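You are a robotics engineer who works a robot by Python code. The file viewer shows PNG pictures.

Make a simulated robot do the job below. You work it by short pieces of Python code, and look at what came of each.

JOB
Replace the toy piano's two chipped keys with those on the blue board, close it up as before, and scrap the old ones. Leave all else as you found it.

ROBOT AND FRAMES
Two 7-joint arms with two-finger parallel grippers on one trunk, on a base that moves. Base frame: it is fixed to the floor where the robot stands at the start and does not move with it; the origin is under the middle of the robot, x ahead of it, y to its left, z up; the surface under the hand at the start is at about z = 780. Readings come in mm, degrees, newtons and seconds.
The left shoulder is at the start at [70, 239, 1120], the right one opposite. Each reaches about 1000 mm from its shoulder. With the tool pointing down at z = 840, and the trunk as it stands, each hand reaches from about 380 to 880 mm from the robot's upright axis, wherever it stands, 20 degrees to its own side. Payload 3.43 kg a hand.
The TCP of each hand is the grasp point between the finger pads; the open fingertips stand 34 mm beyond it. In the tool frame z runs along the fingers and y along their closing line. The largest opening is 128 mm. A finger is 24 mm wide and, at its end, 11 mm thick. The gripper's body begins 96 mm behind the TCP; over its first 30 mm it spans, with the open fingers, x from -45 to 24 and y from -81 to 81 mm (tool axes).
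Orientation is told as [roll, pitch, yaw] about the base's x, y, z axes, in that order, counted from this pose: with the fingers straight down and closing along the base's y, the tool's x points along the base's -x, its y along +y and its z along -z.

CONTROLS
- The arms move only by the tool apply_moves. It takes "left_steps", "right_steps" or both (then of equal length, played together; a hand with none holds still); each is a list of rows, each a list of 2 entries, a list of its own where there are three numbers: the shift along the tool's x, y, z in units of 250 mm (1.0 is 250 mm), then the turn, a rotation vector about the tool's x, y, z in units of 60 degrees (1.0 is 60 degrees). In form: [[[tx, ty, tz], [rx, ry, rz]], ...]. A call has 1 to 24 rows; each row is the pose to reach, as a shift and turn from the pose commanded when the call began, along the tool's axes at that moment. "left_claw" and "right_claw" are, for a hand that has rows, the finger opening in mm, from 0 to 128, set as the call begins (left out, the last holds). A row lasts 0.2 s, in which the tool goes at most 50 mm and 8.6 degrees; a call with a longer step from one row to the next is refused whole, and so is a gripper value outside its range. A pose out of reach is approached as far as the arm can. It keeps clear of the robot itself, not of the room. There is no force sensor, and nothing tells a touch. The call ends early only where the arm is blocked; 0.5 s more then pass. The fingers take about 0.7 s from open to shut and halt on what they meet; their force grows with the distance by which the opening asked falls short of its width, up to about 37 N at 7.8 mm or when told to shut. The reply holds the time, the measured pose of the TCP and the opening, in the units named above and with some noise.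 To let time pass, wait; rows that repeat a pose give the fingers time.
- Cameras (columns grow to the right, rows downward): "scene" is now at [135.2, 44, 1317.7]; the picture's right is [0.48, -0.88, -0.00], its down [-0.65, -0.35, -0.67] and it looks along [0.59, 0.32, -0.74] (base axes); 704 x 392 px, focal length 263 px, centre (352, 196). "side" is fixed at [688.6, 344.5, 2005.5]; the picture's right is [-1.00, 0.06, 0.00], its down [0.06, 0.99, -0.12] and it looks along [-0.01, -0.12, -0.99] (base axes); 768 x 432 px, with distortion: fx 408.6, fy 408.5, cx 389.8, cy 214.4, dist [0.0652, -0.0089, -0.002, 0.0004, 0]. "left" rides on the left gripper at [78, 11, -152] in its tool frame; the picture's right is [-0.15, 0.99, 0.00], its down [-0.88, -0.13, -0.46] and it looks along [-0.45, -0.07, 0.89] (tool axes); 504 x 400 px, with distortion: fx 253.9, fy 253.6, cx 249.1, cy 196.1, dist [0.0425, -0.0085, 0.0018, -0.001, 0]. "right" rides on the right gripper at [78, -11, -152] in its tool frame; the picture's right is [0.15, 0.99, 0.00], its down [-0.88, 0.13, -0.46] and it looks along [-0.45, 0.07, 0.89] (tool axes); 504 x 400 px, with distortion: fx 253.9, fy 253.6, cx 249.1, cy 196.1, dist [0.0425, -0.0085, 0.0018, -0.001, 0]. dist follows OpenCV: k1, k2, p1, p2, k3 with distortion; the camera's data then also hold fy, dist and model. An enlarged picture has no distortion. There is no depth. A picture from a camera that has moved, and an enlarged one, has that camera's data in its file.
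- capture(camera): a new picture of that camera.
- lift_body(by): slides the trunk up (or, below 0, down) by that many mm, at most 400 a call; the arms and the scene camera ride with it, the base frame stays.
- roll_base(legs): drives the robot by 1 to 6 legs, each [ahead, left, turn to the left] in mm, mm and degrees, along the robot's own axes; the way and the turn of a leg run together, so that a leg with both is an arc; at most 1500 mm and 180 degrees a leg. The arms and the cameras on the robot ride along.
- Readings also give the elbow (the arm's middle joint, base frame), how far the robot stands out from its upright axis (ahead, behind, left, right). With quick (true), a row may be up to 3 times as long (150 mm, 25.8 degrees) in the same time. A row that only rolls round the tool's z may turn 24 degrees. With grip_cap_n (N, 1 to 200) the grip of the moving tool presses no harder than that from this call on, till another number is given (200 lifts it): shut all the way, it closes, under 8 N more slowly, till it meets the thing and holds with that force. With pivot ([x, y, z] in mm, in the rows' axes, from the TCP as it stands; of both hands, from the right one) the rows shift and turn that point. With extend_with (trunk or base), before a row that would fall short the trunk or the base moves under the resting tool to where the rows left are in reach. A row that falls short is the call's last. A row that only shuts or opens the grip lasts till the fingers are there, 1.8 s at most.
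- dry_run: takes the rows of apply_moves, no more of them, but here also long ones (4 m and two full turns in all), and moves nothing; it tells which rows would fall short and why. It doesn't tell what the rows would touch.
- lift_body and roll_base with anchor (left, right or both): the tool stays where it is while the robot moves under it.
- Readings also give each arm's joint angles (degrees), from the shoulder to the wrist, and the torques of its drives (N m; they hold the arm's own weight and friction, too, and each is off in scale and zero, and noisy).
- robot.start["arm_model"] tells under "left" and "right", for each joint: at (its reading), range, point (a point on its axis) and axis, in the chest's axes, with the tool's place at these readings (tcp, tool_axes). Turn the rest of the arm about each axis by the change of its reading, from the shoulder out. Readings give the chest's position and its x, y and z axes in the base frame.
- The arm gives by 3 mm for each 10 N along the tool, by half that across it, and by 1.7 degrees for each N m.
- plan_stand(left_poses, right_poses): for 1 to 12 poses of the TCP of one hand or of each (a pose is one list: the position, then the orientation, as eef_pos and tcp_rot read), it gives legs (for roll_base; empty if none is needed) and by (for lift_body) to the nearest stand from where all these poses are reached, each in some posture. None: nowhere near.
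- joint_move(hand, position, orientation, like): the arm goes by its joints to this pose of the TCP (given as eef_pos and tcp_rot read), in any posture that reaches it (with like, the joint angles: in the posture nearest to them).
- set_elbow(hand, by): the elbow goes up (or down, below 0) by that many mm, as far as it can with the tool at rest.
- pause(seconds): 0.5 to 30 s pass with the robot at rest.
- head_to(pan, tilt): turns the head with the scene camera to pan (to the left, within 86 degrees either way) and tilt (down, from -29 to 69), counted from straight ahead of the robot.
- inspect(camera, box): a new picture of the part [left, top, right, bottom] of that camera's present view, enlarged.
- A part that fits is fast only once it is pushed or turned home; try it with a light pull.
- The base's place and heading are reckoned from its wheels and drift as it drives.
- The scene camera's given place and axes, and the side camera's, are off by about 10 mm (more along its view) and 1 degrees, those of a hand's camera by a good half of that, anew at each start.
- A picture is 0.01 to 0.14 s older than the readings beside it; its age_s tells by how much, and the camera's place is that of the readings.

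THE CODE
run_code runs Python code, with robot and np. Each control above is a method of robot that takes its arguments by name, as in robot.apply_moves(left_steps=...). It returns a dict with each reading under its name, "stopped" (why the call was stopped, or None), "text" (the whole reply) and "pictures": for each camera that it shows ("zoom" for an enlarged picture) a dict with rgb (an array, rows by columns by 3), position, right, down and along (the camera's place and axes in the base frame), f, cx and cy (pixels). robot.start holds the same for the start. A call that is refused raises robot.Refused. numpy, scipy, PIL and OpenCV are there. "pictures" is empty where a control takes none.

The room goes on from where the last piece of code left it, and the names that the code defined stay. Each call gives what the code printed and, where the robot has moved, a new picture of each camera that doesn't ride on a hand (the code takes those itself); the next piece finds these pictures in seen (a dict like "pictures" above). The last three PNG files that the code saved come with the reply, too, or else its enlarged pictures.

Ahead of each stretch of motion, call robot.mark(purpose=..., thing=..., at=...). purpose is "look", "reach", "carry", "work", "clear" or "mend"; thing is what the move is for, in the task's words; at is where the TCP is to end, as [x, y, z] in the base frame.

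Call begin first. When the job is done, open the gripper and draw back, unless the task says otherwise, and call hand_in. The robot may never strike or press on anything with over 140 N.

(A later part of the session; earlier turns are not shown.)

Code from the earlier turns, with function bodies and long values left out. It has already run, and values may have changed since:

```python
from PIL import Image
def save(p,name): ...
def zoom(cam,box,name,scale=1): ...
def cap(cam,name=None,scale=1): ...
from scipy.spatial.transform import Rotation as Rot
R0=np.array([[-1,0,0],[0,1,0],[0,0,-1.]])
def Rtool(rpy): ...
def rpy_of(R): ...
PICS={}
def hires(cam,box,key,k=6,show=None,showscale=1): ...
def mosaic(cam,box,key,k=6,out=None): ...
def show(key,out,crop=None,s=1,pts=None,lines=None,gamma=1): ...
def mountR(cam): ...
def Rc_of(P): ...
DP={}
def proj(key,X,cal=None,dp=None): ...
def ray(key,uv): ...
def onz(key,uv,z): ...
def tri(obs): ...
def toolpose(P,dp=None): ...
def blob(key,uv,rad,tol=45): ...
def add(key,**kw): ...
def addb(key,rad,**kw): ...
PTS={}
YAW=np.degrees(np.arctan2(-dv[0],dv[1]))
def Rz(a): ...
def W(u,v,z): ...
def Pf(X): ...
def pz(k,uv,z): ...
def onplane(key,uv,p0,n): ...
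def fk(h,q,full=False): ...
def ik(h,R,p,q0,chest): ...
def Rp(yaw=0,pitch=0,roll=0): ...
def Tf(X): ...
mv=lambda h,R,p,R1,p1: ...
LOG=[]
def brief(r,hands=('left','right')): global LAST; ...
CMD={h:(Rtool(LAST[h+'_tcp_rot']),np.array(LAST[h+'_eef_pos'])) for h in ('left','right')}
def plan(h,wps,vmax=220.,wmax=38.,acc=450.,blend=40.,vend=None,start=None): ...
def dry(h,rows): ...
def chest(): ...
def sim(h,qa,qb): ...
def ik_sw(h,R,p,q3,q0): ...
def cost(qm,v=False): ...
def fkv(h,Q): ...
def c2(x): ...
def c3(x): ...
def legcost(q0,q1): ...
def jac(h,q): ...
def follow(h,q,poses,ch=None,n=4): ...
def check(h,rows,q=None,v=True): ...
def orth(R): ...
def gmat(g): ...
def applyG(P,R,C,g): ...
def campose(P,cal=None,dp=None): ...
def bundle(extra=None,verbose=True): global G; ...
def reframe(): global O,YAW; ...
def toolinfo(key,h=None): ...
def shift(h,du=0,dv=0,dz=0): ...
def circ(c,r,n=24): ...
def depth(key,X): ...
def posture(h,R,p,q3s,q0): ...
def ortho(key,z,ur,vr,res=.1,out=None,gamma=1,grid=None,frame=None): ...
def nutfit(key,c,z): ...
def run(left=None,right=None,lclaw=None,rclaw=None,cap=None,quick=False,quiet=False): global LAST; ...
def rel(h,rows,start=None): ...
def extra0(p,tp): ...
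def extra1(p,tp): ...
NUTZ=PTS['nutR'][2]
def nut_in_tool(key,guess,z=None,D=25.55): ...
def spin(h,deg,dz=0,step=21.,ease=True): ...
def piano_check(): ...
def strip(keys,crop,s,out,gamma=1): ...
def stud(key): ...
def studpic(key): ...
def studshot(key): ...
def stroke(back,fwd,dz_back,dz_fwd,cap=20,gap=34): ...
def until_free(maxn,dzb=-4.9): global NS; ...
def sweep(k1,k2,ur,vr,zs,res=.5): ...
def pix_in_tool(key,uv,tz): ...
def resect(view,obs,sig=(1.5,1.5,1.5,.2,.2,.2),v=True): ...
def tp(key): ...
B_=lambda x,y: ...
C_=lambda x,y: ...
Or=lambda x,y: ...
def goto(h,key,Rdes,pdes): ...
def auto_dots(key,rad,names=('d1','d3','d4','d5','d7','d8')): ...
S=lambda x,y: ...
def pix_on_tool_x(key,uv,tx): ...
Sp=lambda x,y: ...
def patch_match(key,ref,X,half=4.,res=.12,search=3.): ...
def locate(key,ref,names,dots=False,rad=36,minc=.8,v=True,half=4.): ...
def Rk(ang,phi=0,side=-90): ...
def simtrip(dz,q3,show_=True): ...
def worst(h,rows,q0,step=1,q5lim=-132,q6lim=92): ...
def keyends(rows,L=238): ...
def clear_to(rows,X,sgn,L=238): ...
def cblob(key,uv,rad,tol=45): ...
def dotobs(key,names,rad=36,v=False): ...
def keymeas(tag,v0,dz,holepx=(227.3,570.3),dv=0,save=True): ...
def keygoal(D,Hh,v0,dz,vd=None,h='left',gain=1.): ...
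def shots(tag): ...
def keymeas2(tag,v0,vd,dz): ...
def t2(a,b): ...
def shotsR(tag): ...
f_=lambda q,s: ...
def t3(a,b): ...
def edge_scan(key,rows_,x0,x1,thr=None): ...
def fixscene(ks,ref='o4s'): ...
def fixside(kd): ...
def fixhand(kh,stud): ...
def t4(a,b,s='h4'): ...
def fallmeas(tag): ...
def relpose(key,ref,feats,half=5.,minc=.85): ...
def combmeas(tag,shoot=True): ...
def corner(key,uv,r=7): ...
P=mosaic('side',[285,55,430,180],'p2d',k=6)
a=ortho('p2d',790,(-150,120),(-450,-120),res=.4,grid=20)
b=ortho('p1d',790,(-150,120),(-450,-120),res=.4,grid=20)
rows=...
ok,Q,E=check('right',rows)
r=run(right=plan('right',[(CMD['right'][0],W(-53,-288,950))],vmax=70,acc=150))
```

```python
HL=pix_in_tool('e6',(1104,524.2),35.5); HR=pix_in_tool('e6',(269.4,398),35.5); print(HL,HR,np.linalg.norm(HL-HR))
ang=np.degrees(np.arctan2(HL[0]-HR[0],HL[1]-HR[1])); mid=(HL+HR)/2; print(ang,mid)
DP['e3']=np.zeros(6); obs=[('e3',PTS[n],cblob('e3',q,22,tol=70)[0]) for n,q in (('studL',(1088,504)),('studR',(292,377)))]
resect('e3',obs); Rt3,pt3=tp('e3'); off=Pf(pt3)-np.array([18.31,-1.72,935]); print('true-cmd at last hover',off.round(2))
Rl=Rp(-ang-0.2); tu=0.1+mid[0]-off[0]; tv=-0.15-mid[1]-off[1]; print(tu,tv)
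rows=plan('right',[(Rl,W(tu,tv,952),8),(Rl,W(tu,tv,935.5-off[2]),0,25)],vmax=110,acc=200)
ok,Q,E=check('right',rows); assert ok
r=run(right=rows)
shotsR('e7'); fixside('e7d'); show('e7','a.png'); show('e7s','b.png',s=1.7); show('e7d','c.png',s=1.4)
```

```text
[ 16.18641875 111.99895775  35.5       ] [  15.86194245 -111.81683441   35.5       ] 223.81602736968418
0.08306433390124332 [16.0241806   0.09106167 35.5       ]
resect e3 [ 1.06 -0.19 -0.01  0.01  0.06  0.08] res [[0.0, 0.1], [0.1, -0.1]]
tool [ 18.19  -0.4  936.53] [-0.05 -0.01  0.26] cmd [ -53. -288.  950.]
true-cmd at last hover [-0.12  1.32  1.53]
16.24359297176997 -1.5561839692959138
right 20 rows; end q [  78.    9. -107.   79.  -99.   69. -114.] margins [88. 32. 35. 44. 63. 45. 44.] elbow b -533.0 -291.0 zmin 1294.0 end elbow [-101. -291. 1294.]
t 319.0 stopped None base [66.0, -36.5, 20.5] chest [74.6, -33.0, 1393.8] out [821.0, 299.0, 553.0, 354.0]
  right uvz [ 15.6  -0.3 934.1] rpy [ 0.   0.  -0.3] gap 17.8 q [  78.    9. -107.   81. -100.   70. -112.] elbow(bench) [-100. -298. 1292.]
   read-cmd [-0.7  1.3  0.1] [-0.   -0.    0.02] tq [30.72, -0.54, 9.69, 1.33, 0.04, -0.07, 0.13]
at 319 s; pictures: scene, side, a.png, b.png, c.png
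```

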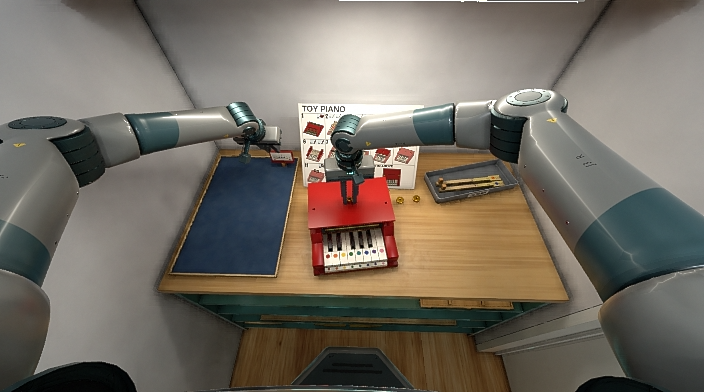

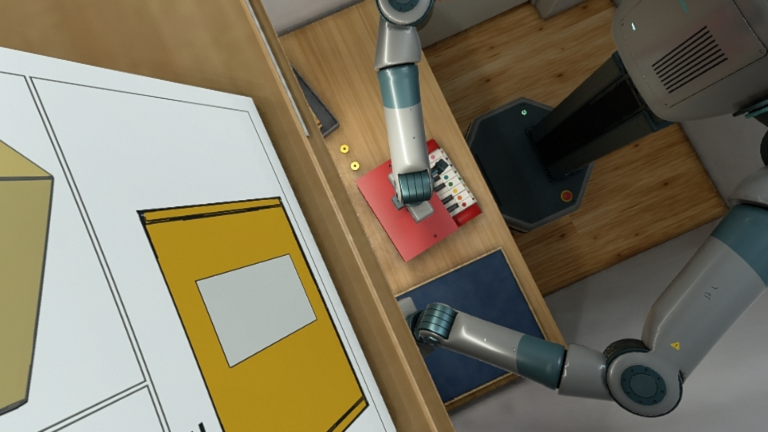

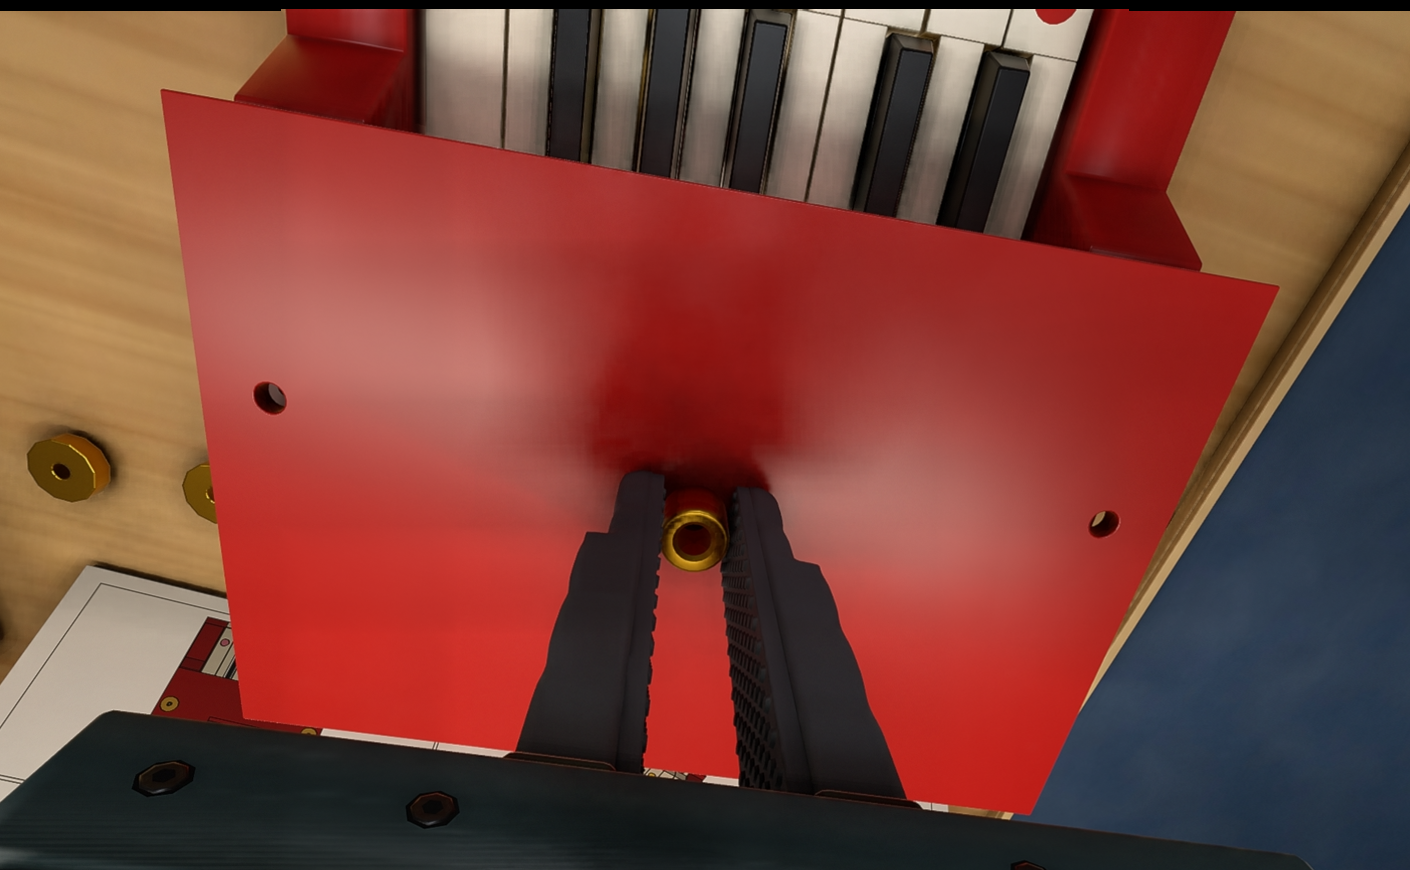

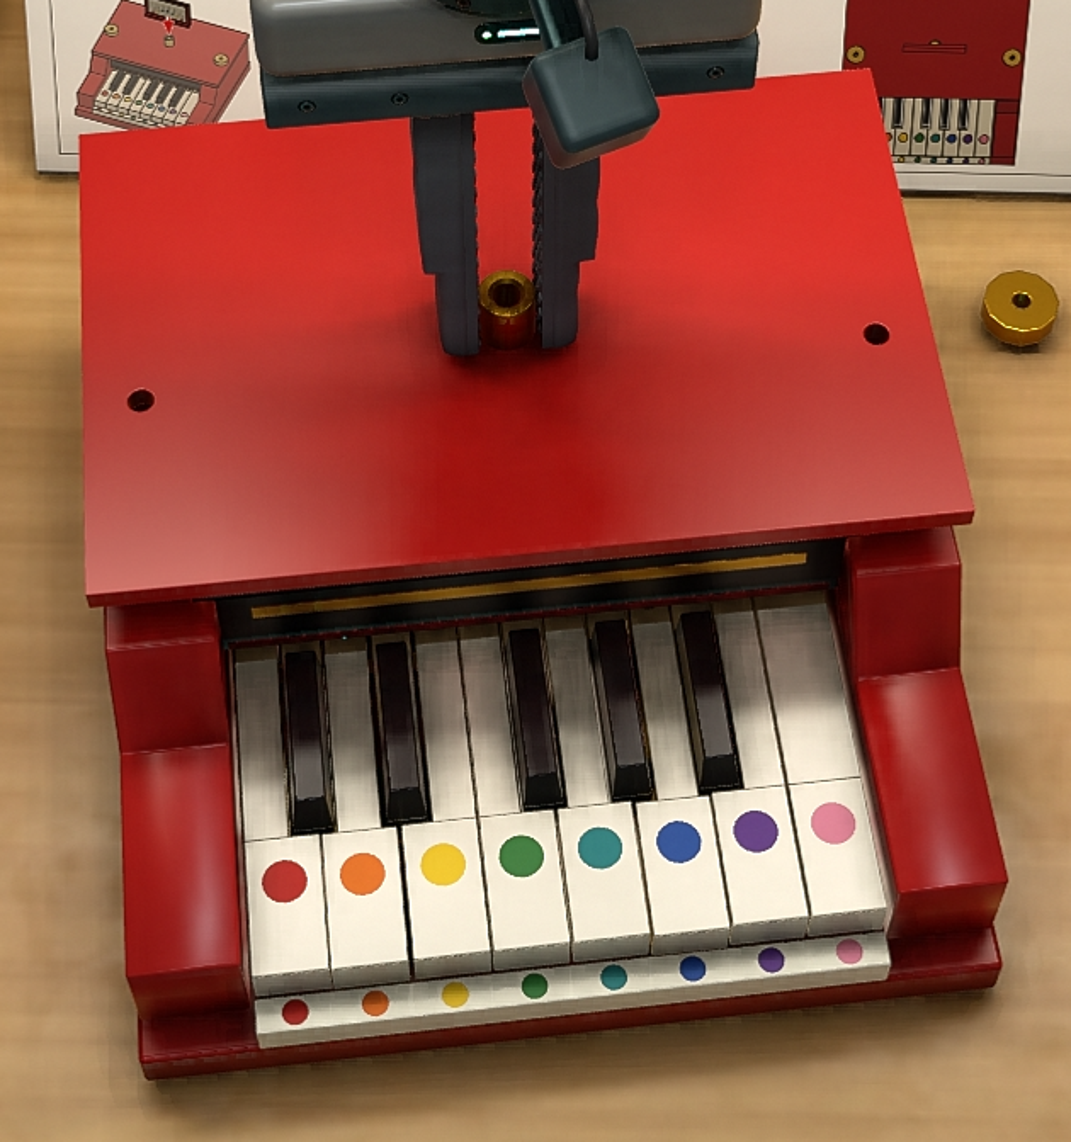

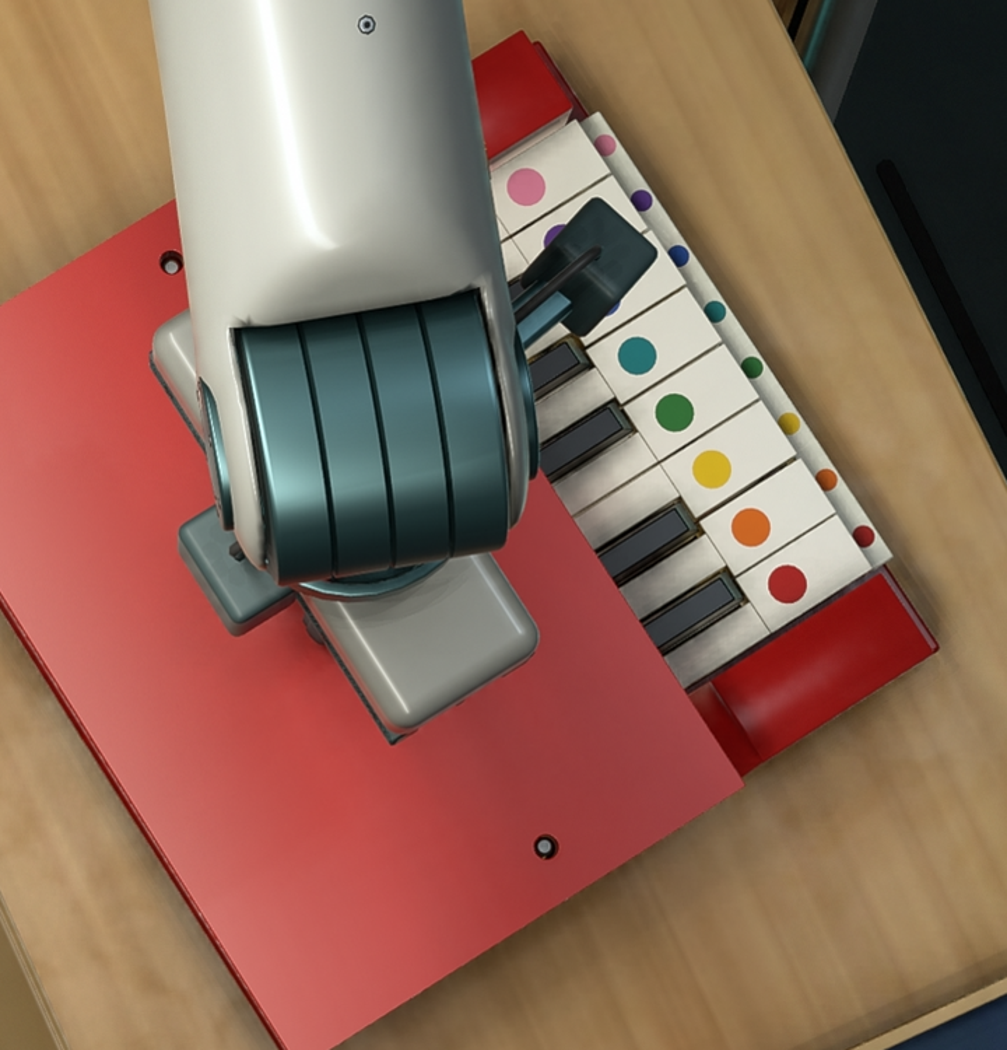

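```python
def lidmeas(tag,zl):
    k=tag+'d'; ims=[]
    for v0 in (112.3,-112.3):
        a=ortho(k,zl,(-8,8),(v0-8,v0+8),res=.03,grid=1,gamma=.7); b=ortho(k,889,(-8,8),(v0-8,v0+8),res=.03,grid=1,gamma=.7); ims.append(np.vstack([a,b]))
    Image.fromarray(np.hstack(ims)).save('a.png')
    fixscene(tag+'s')
    for v0 in (112.3,-112.3):
        c=cblob(tag+'s',proj(tag+'s',W(0,v0,zl)),14,tol=60); q=c[0]; print('scene hole',c,Pf(onz(tag+'s',q,zl)).round(2))
Rt,pt=tp('e7'); lidmeas('e7',Pf(pt)[2]-36)
print(t4((140.5,400),(545.5,846),'e7').round(2),t4((876,333),(172,262.5),'e7').round(2))
```

```text
tool [ 16.9   -0.31 935.44] [ 0.16 -0.01 -0.27] cmd [ 16.24  -1.56 933.97]
scene 6 0.28
scene hole (array([ 82.35486031, 235.41756248]), 12.0, 14.8, np.float64(0.046)) [  1.01 112.75 899.44]
scene hole (array([515.1310091 , 196.34177494]), 11.4, 14.0, np.float64(0.061)) [  -0.08 -111.98  899.44]
[  1.05 112.49 899.71] [   0.36 -111.92  899.38]
at 319 s; pictures: a.png
```

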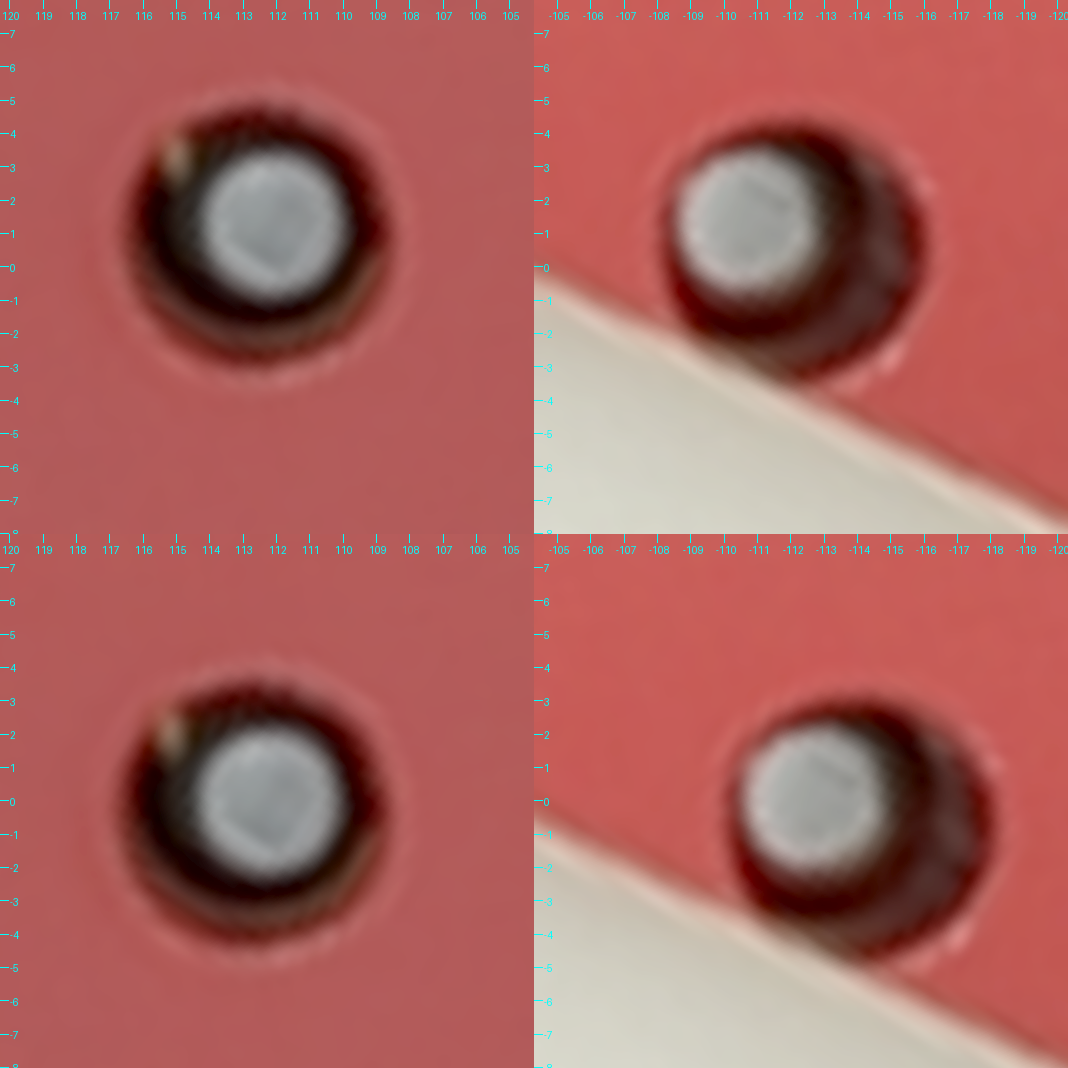

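```python
Rl=Rz(0.12)@CMD['right'][0]
rows=[(Rl,shift('right',-0.6*f,-0.35*f,-z)) for f,z in [(.5,.5),(1,1.5),(1,3.2),(1,5.5),(1,9),(1,13),(1,17),(1,20),(1,22),(1,23)]]
r=run(right=rows)
shotsR('e8'); fixside('e8d'); Rt,pt=tp('e8'); lidmeas('e8',877.3); show('e8s','b.png',s=1.7); show('e8','c.png')
```

```text
t 321.0 stopped None base [66.0, -36.5, 20.5] chest [74.6, -33.3, 1393.9] out [820.0, 299.0, 552.0, 349.0]
  right uvz [ 16.8  -0.  913. ] rpy [-0.   0.2 -0.1] gap 17.8 q [  76.    8. -107.   78. -101.   68. -114.] elbow(bench) [-104. -289. 1281.]
   read-cmd [1.2 1.9 2. ] [0.  0.2 0.1] tq [28.42, -1.84, 9.67, 1.04, 0.15, -0.46, 0.16]
tool [ 16.67   0.48 915.04] [-0.   -0.03 -0.23] cmd [ 15.64  -1.91 910.97]
scene 8 0.27
scene hole (array([ 86.95353317, 256.08359814]), 9.1, 13.8, np.float64(0.487)) [  2.29 112.71 877.3 ]
scene hole (array([512.19526577, 218.19087219]), 5.6, 12.5, np.float64(0.671)) [   0.63 -113.05  877.3 ]
at 321 s; pictures: scene, side, a.png, b.png, c.png
```

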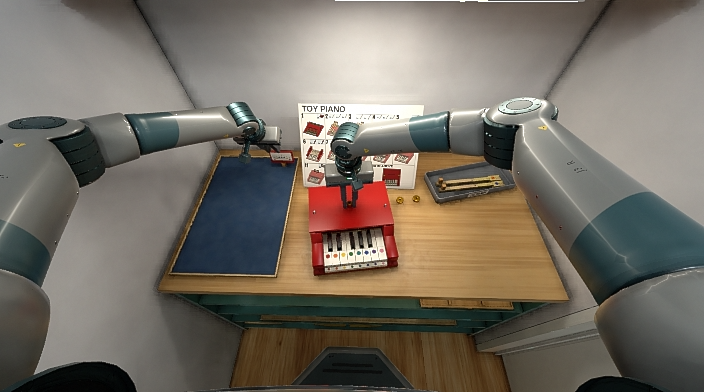

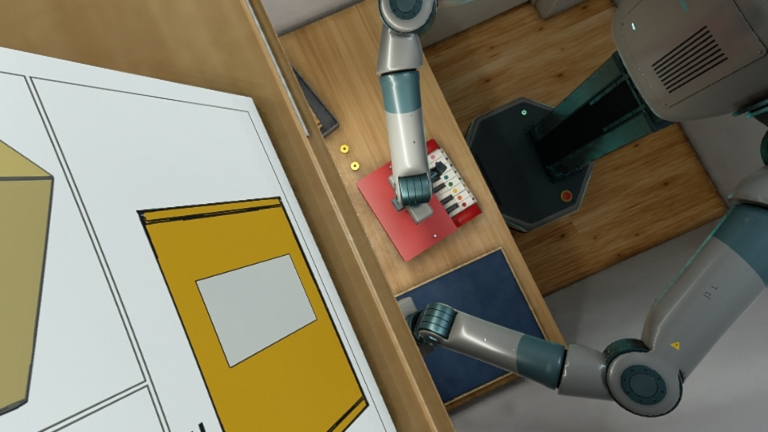

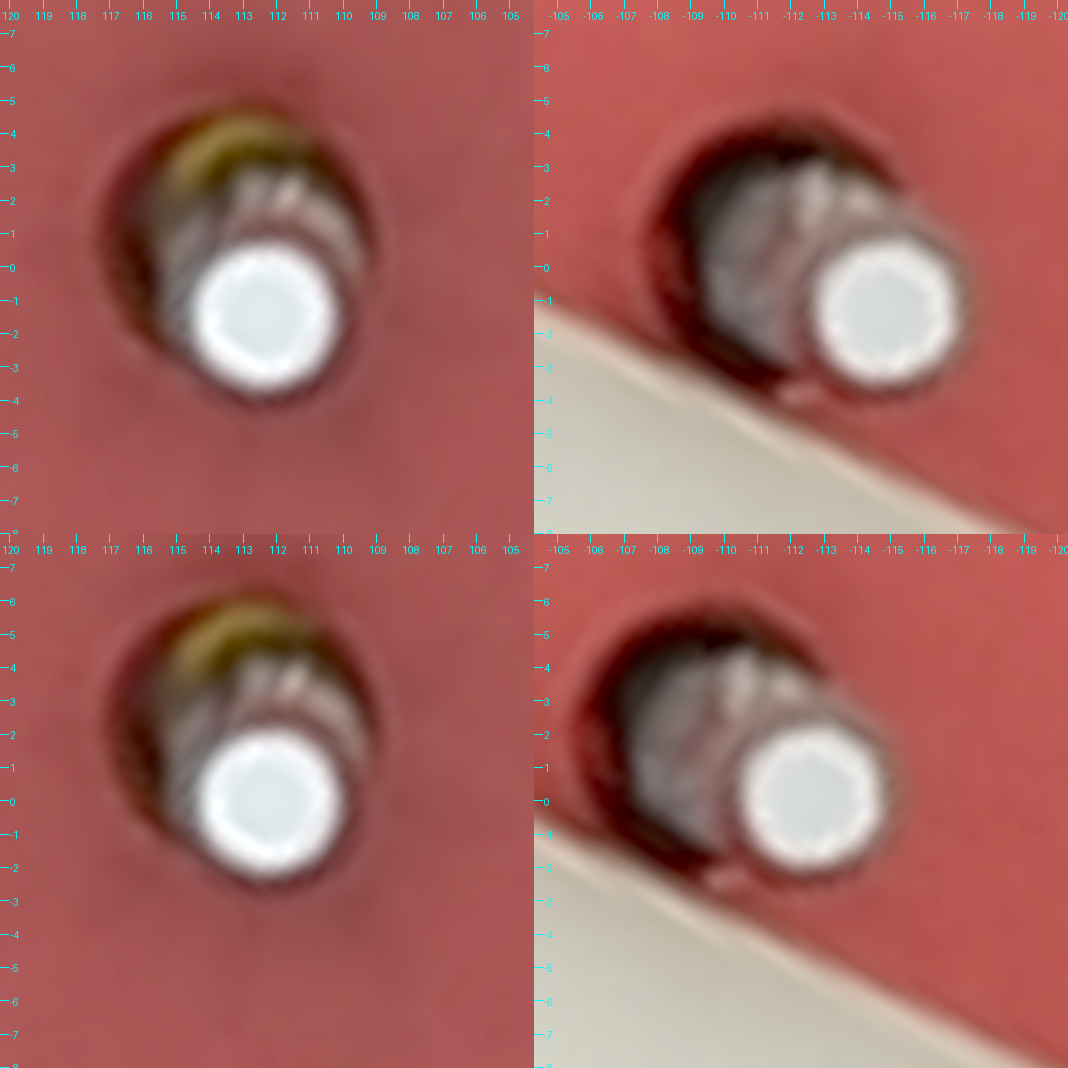

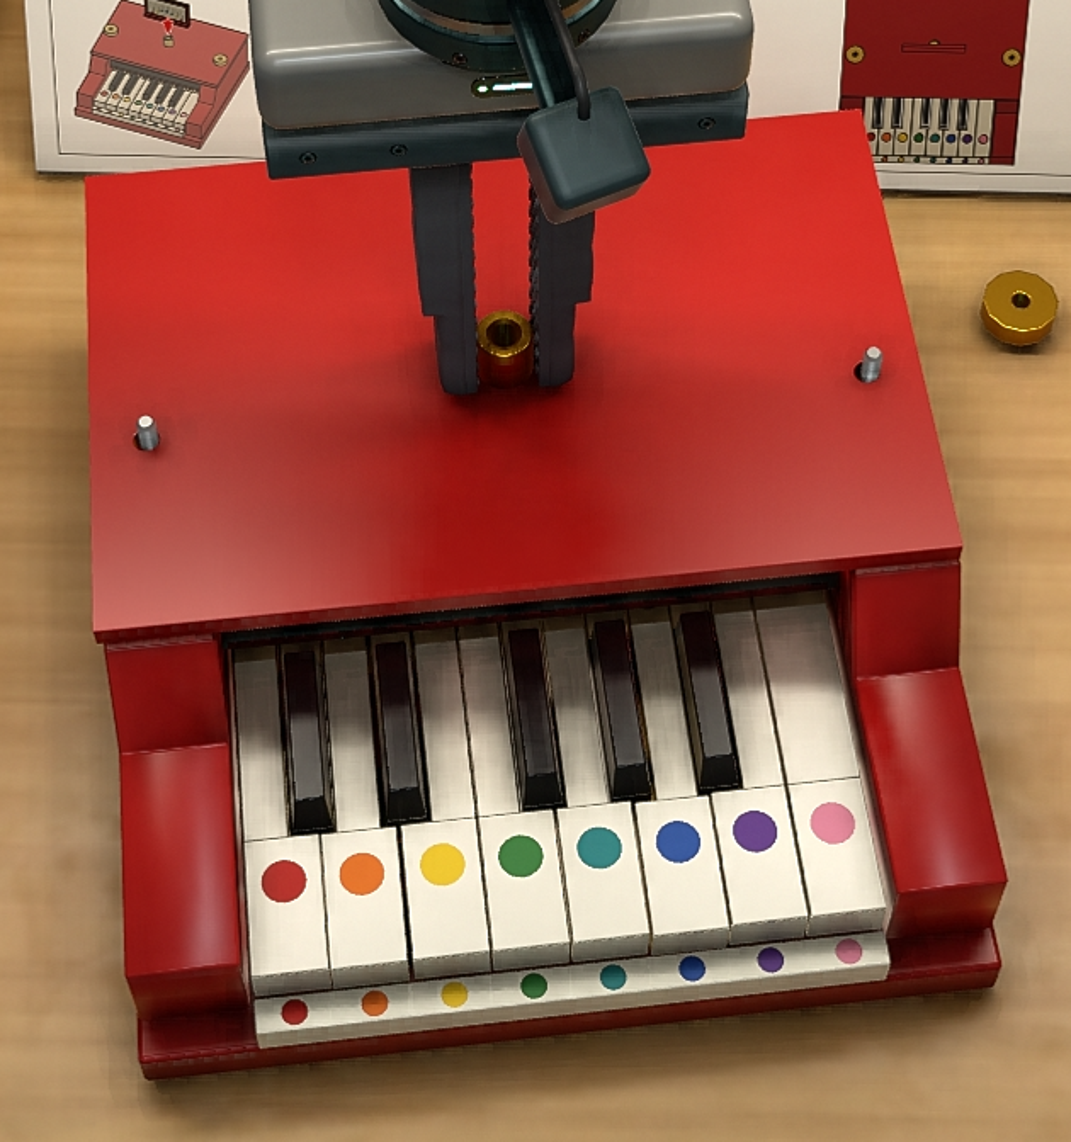

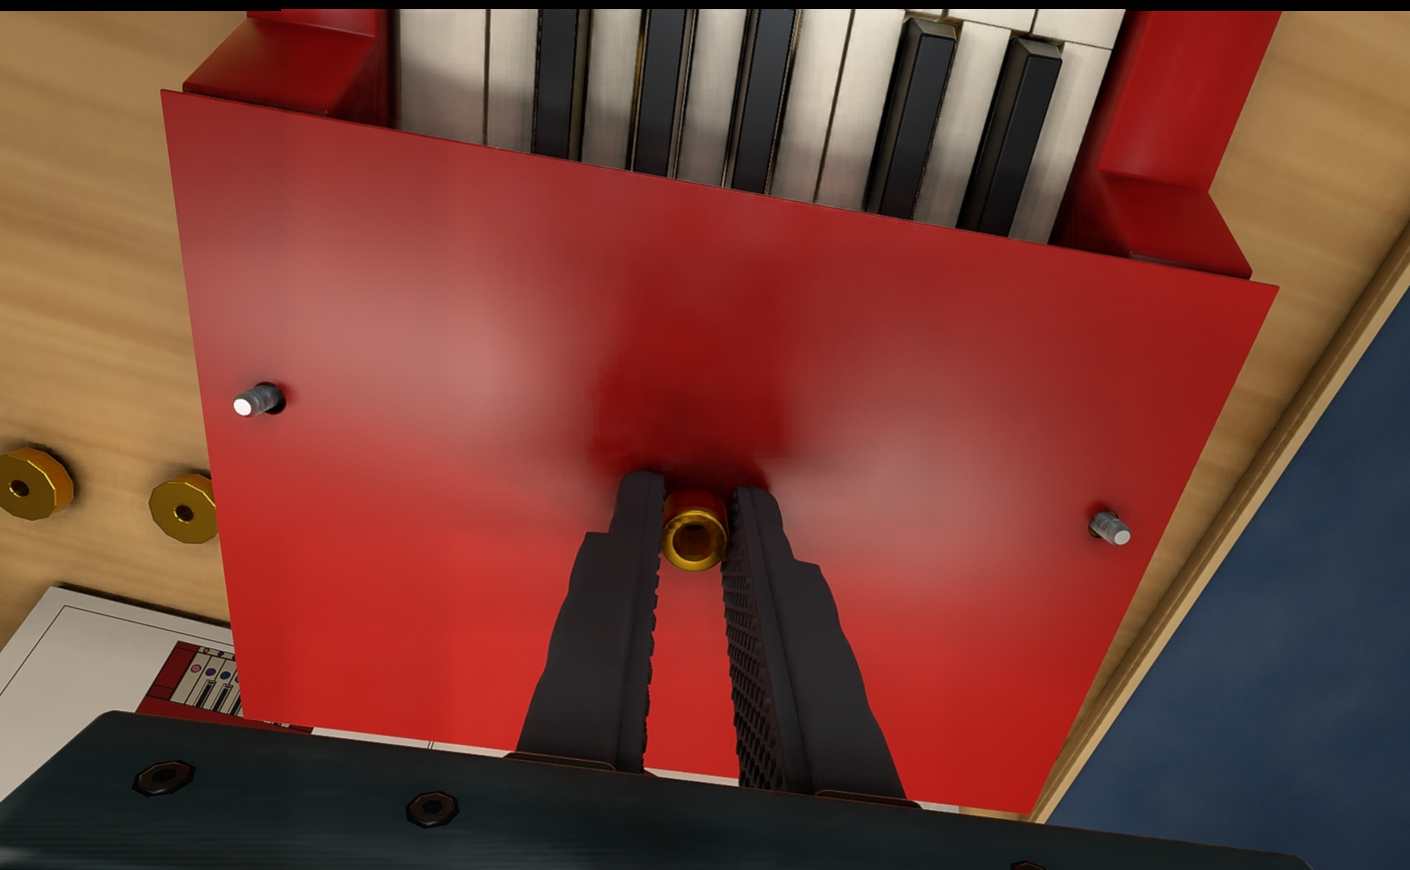

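```python
def lidcorners(tag):
    for n in ('lFL','lBL','lBR','lFR'):
        ob=[]
        for k in (tag+'s',tag+'d',tag):
            q=proj(k,PTS[n]); H_,W_=PICS[k]['rgb'].shape[:2]
            if 10<q[0]<W_-10 and 10<q[1]<H_-10: ob.append((k,q))
        print(n,[(k,q.round(1).tolist()) for k,q in ob])
pts=[proj('e8s',PTS[n]) for n in ('lFL','lBL','lBR','lFR')]
ims=[]
for q in pts:
    x,y=int(q[0]),int(q[1]); show('e8s','t.png',crop=(x-20,y-20,x+20,y+20),s=8,pts=[q]); ims.append(np.asarray(Image.open('t.png').convert('RGB')))
P=mosaic('side',[345,135,490,270],'e8d2',k=6); fixside('e8d2'); ims2=[]
for n in ('lFL','lBL','lBR','lFR'):
    q=proj('e8d2',PTS[n]); x,y=int(q[0]),int(q[1]); show('e8d2','t.png',crop=(x-20,y-20,x+20,y+20),s=8,pts=[q]); ims2.append(np.asarray(Image.open('t.png').convert('RGB')))
Image.fromarray(np.vstack([np.hstack(ims),np.hstack(ims2)])).save('a.png')
import os; os.remove('t.png')
```

```text
at 321 s; pictures: a.png
```

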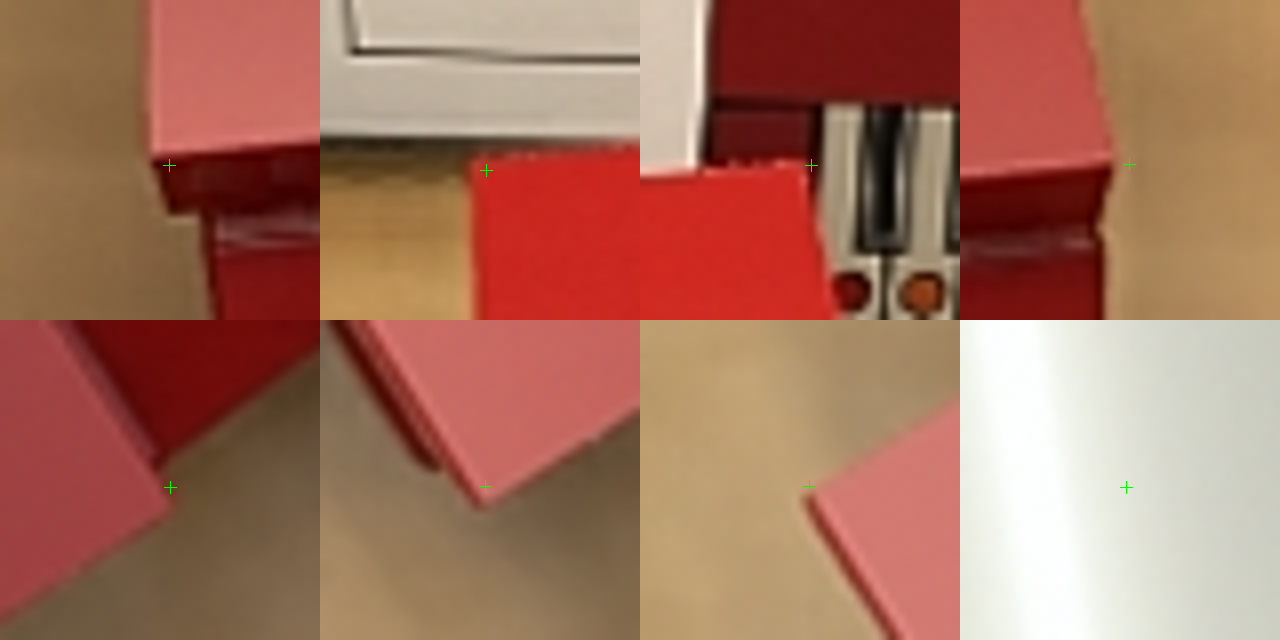

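```python
print(NUTZ)
PICS['p2d']['view']='sdx'
print('N1',nutfit('p2d',(76.2,-189.4),796.1),'N2',nutfit('p2d',(75.4,-250.5),795.9))
print('N1',nutfit('g2',(76.2,-189.4),796.1),'N2',nutfit('g2',(75.4,-250.5),795.9))
for k in ('r4','r5','r11','sL0'): print(k,PICS[k]['rgb'].shape,Pf(toolpose(PICS[k])[1]).round(1),Rot.from_matrix(Rz(-YAW)@toolpose(PICS[k])[0]@R0.T).as_euler('xyz',degrees=True).round(1))
show('r4','a.png'); show('r5','b.png',s=1.5); show('r11','c.png')
for l in LOG:
    if 't' in l and 40<l['t']<131: print(l['t'],l['right_finger_gap'],Pf(l['right_eef_pos']).round(1),l['right_joint angles'][6],l['right_joint torques'][6])
```

```text
891.4634491011677
N1 [  76.25 -189.35   39.97   29.98] N2 [  75.45 -250.45   42.55   14.93]
N1 [  79.5  -192.58   33.49    0.71] N2 [  82.24 -250.45   39.94   29.92]
r4 (600, 720, 3) [  -0.1 -111.7  915.9] [ -0.    0.2 104.9]
r5 (600, 720, 3) [  -0.4 -111.3  916.5] [  0.1   0.1 105.2]
r11 (600, 720, 3) [  1.7 113.7 916.7] [ 0.1 -0.2 97.2]
sL0 (210, 240, 3) [  0.1 113.2 915.4] [-0.   0.1 97.1]
40.6 24.5 [  -1.  -113.   915.1] 47.0 0.04
43.3 24.5 [  -0.3 -112.8  915.6] -150.9 0.02
43.6 24.5 [  -0.3 -112.8  915.6] -150.9 0.16
47.8 34.4 [  -0.6 -114.8  916.2] 152.0 0.15
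48.7 25.3 [   1.1 -115.8  916.2] 151.9 0.12
52.5 24.6 [  -1.3 -113.4  916.3] -155.7 0.08
56.7 34.3 [   1.  -115.6  916.5] 152.0 0.11
57.7 25.0 [  -0.3 -114.4  916.1] 152.2 0.03
61.4 24.6 [  -0.4 -115.1  917. ] -156.0 0.04
65.6 34.3 [  -0.8 -112.4  918.1] 152.6 0.12
66.5 24.6 [   0.2 -113.2  916.8] 152.8 0.15
70.3 24.2 [   0.  -113.8  918.8] -155.9 0.1
70.8 24.2 [   0.1 -113.9  918.8] -156.0 0.13
75.1 34.5 [  -2.2 -114.5  917.5] 153.0 0.13
76.0 24.6 [  -0.1 -115.9  918. ] 153.4 0.08
79.7 24.7 [  -0.8 -113.5  923.7] -155.7 0.07
83.6 24.7 [  74.4 -190.   820.3] -93.0 0.12
84.2 40.6 [  74.7 -189.6  820.2] -93.0 0.09
87.8 40.6 [ -1.2 111.7 935.3] 157.4 0.06
88.8 35.5 [  1.  112.3 913.9] 156.4 0.14
89.9 25.9 [  0.4 110.9 914.1] 156.7 0.16
93.7 24.6 [ -1.1 110.5 915.9] -156.9 0.11
97.9 34.4 [  0.7 111.  913.9] 156.5 0.09
99.0 24.2 [  0.1 110.9 913.7] 156.4 0.05
102.7 24.2 [ -0.1 110.9 915.4] -157.1 0.06
106.9 34.4 [  0.1 111.4 916.3] 156.3 0.14
107.9 24.3 [  0.2 111.5 916.1] 156.4 0.07
111.7 24.3 [ -0.7 111.8 917.4] -156.7 0.09
116.0 34.5 [ -0.7 111.9 916.9] 156.8 0.07
116.8 24.6 [  0.2 112.4 916.9] 156.7 0.05
120.6 24.5 [ -0.6 111.1 918.6] -156.6 0.06
124.8 34.7 [  0.8 112.7 919. ] 157.0 0.14
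126.3 24.7 [  0.6 112.7 919. ] 156.9 0.13
130.5 24.7 [ -1.2 111.5 923.7] -156.1 0.04
at 321 s; pictures: a.png, b.png, c.png
```

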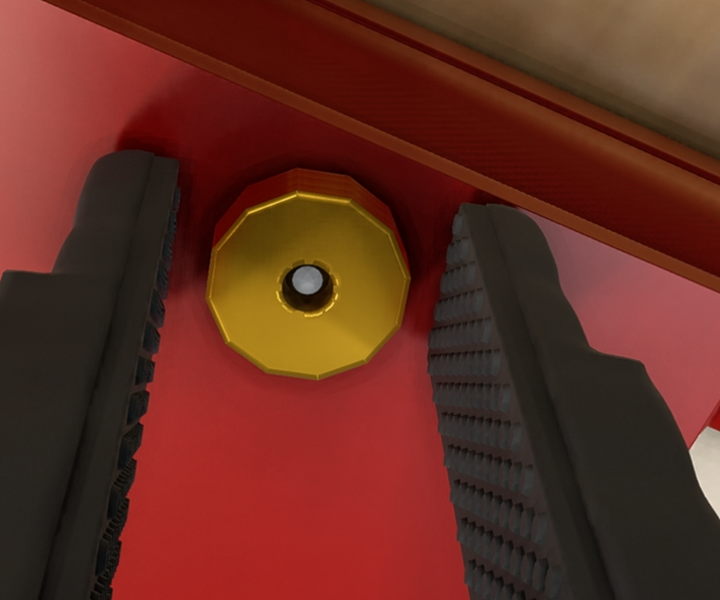

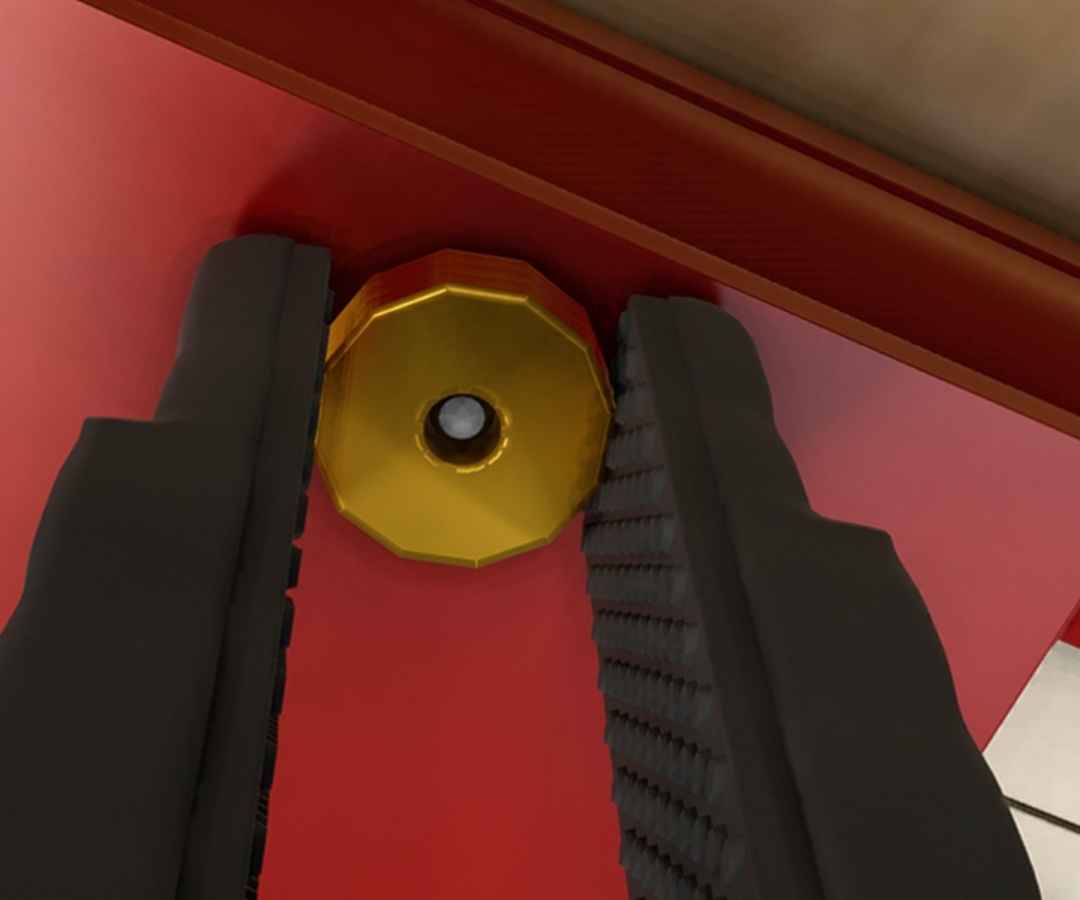

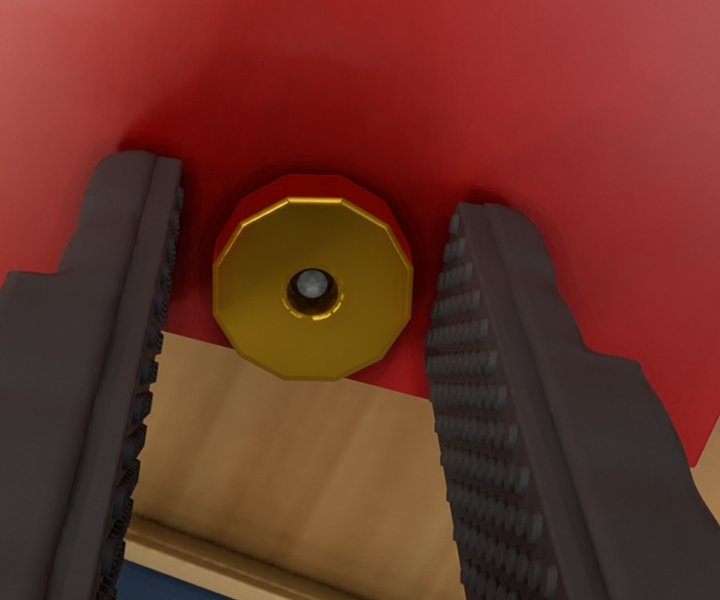

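```python
robot.mark(purpose='clear',thing='lid',at=shift('right',0,0,35).round().tolist())
r=run(right=[CMD['right']],rclaw=35)
rows=plan('right',[(CMD['right'][0],shift('right',0,0,36),12,120),(Rp(15),W(75.5,-190.5,935),28),(Rp(15),W(75.5,-190.5,850),5,150),(Rp(15),W(75.5,-190.5,819.8),0,50)])
ok,Q,E=check('right',rows); dry('right',rows); assert ok
print(np.array([Pf(p) for R,p in rows]).round().tolist())
robot.mark(purpose='reach',thing='first brass nut',at=W(76.2,-189.4,821).round().tolist())
r=run(right=rows)
def nshot(key,out=None):
    P=mosaic('right',[195,130,315,230],key,k=6)
    if out: show(key,out,s=1.5)
nshot('n0','a.png'); tp('n0')
print(PICS['n0']['cx'],PICS['r5']['cx'],PICS['n0']['cy'],PICS['r5']['cy'])
mosaic('scene',[300,170,425,282],'n0s',k=6); show('n0s','b.png',s=1.5)
```

```text
t 321.6 stopped None base [66.0, -36.5, 20.5] chest [74.5, -33.0, 1393.8] out [821.0, 299.0, 552.0, 348.0]
  right uvz [ 16.3  -0.2 911.4] rpy [-0.1  0.3 -0.1] gap 34.8 q [  76.    8. -107.   78. -101.   68. -114.] elbow(bench) [-107. -286. 1280.]
   read-cmd [0.6 1.7 0.4] [-0.1  0.3  0.1] tq [28.6, -0.79, 8.36, 1.26, -0.04, -0.04, 0.15]
right 14 rows; end q [  68.   17. -107.   56.  -95.   59. -159.] margins [91. 32. 40. 54. 64. 45. 13.] elbow b -393.0 -290.0 zmin 1230.0 end elbow [-130. -353. 1230.]
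right 14 every row is in reach
[[16.0, -2.0, 919.0], [16.0, -2.0, 939.0], [24.0, -27.0, 945.0], [36.0, -66.0, 943.0], [48.0, -105.0, 940.0], [61.0, -144.0, 938.0], [72.0, -180.0, 932.0], [75.0, -190.0, 907.0], [76.0, -191.0, 879.0], [76.0, -191.0, 856.0], [76.0, -191.0, 845.0], [76.0, -191.0, 836.0], [76.0, -191.0, 826.0], [76.0, -191.0, 820.0]]
t 325.0 stopped None base [66.0, -36.5, 20.5] chest [74.3, -35.3, 1394.5] out [820.0, 299.0, 552.0, 422.0]
  right uvz [  77.4 -188.8  820.7] rpy [ 0.   0.1 14.9] gap 34.8 q [  69.   18. -107.   57.  -96.   59. -159.] elbow(bench) [-131. -358. 1233.]
   read-cmd [1.9 1.7 0.9] [-0.03  0.1  -0.06] tq [29.19, 1.44, 6.64, 0.67, -0.08, -0.14, 0.12]
tool [  77.07 -189.17  821.5 ] [ 0.05  0.08 14.96] cmd [  75.5 -190.5  819.8]
324.59999999999997 294.59999999999997 396.59999999999997 396.59999999999997
at 325 s; pictures: scene, side, a.png, b.png
```

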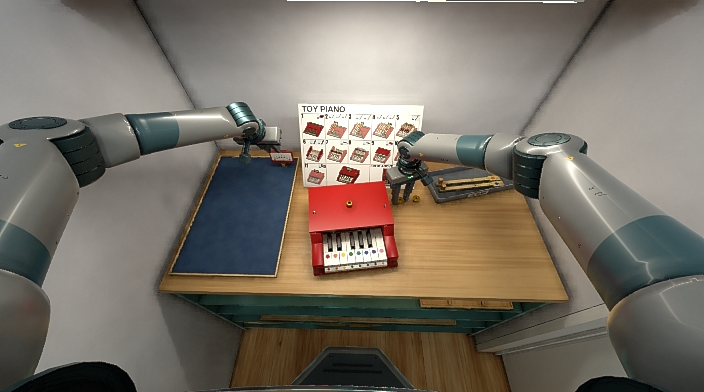

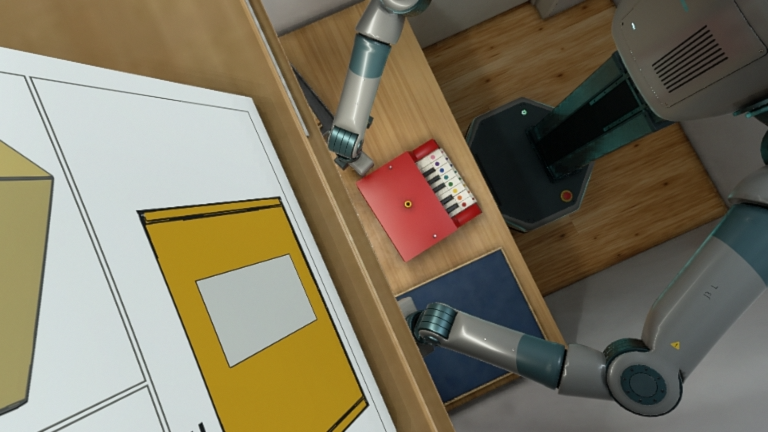

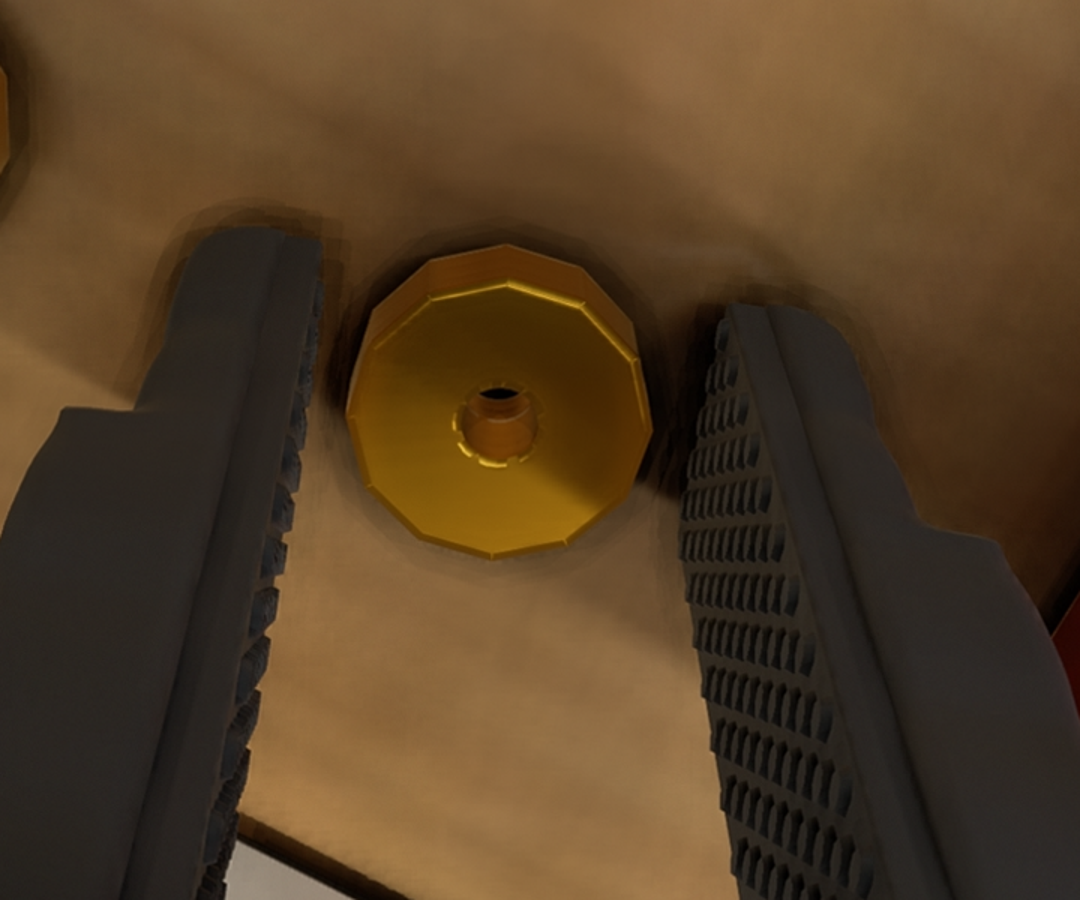

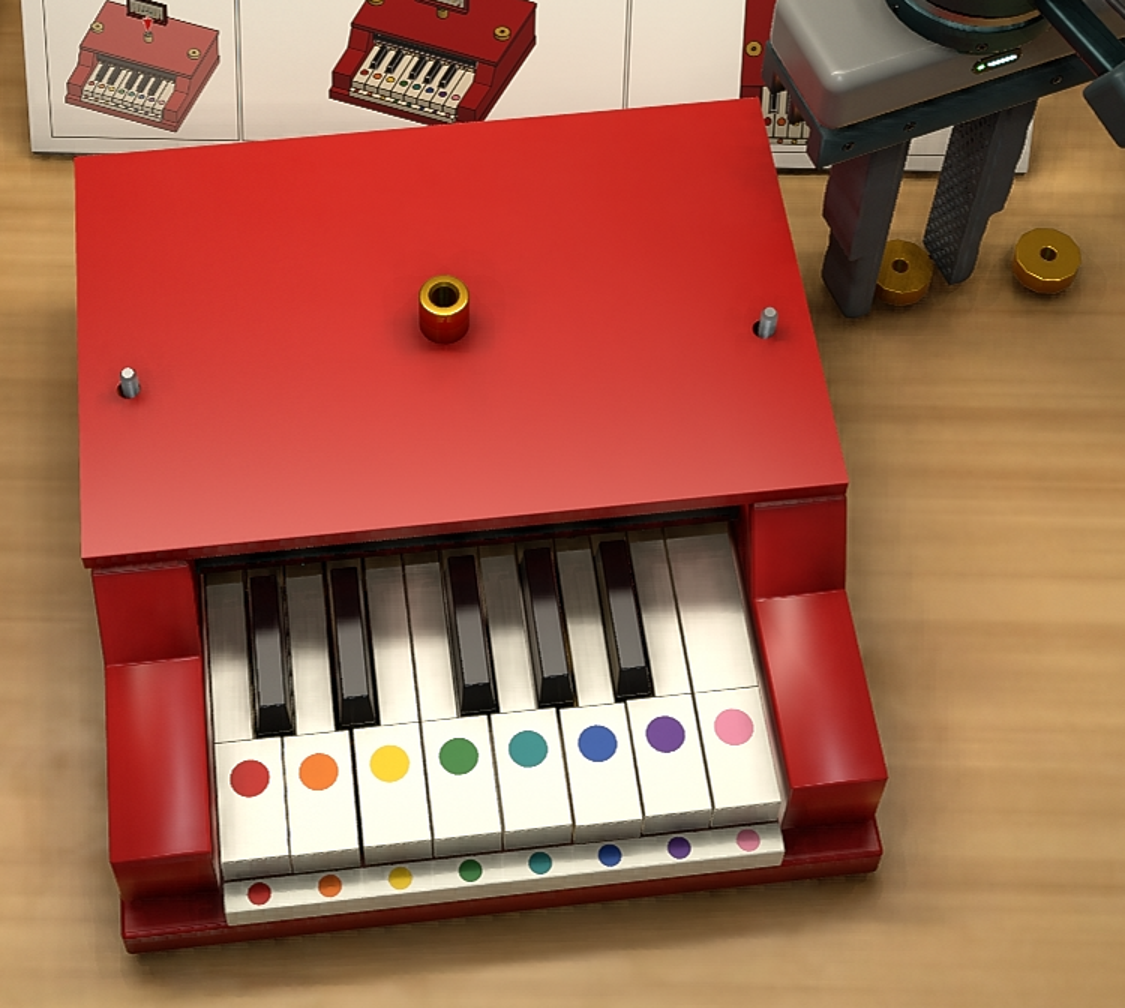

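```python
V=[(508,281),(586,302),(637,358),(652,431),(630,501),(568,545),(492,560),(418,541),(366,486),(347,411),(373,344),(428,296)]
X=np.array([pix_in_tool('n0',f_(q,1.5),25.3) for q in V]); c=X.mean(0); d=X-c
print(c.round(2),np.hypot(d[:,0],d[:,1]).round(2),(np.degrees(np.arctan2(d[:,1],d[:,0]))%30).round(1))
V5=[(448,285),(530,295),(589,343),(612,410),(601,485),(553,541),(478,567),(402,556),(341,511),(317,442),(325,365),(372,313)]
X=np.array([pix_in_tool('r5',f_(q,1.5),25.0) for q in V5]); c5=X.mean(0); d=X-c5
print(c5.round(2),np.hypot(d[:,0],d[:,1]).round(2),(np.degrees(np.arctan2(d[:,1],d[:,0]))%30).round(1))
```

```text
[ 0.67 -0.45 25.3 ] [13.05 13.32 13.23 13.28 13.71 13.25 13.29 13.54 13.3  13.42 13.21 13.24] [23.7 24.1 23.6 24.1 23.9 23.7 24.2 23.9 24.3 26.  24.9 23.2]
[ 0.46  0.34 25.  ] [13.19 13.43 13.29 12.97 13.28 13.52 13.56 13.56 13.49 12.93 13.36 13.22] [14.9 15.5 14.5 13.4 15.1 14.7 15.5 15.  14.9 15.3 17.2 14.4]
at 325 s; pictures: none, as the robot has not moved
```

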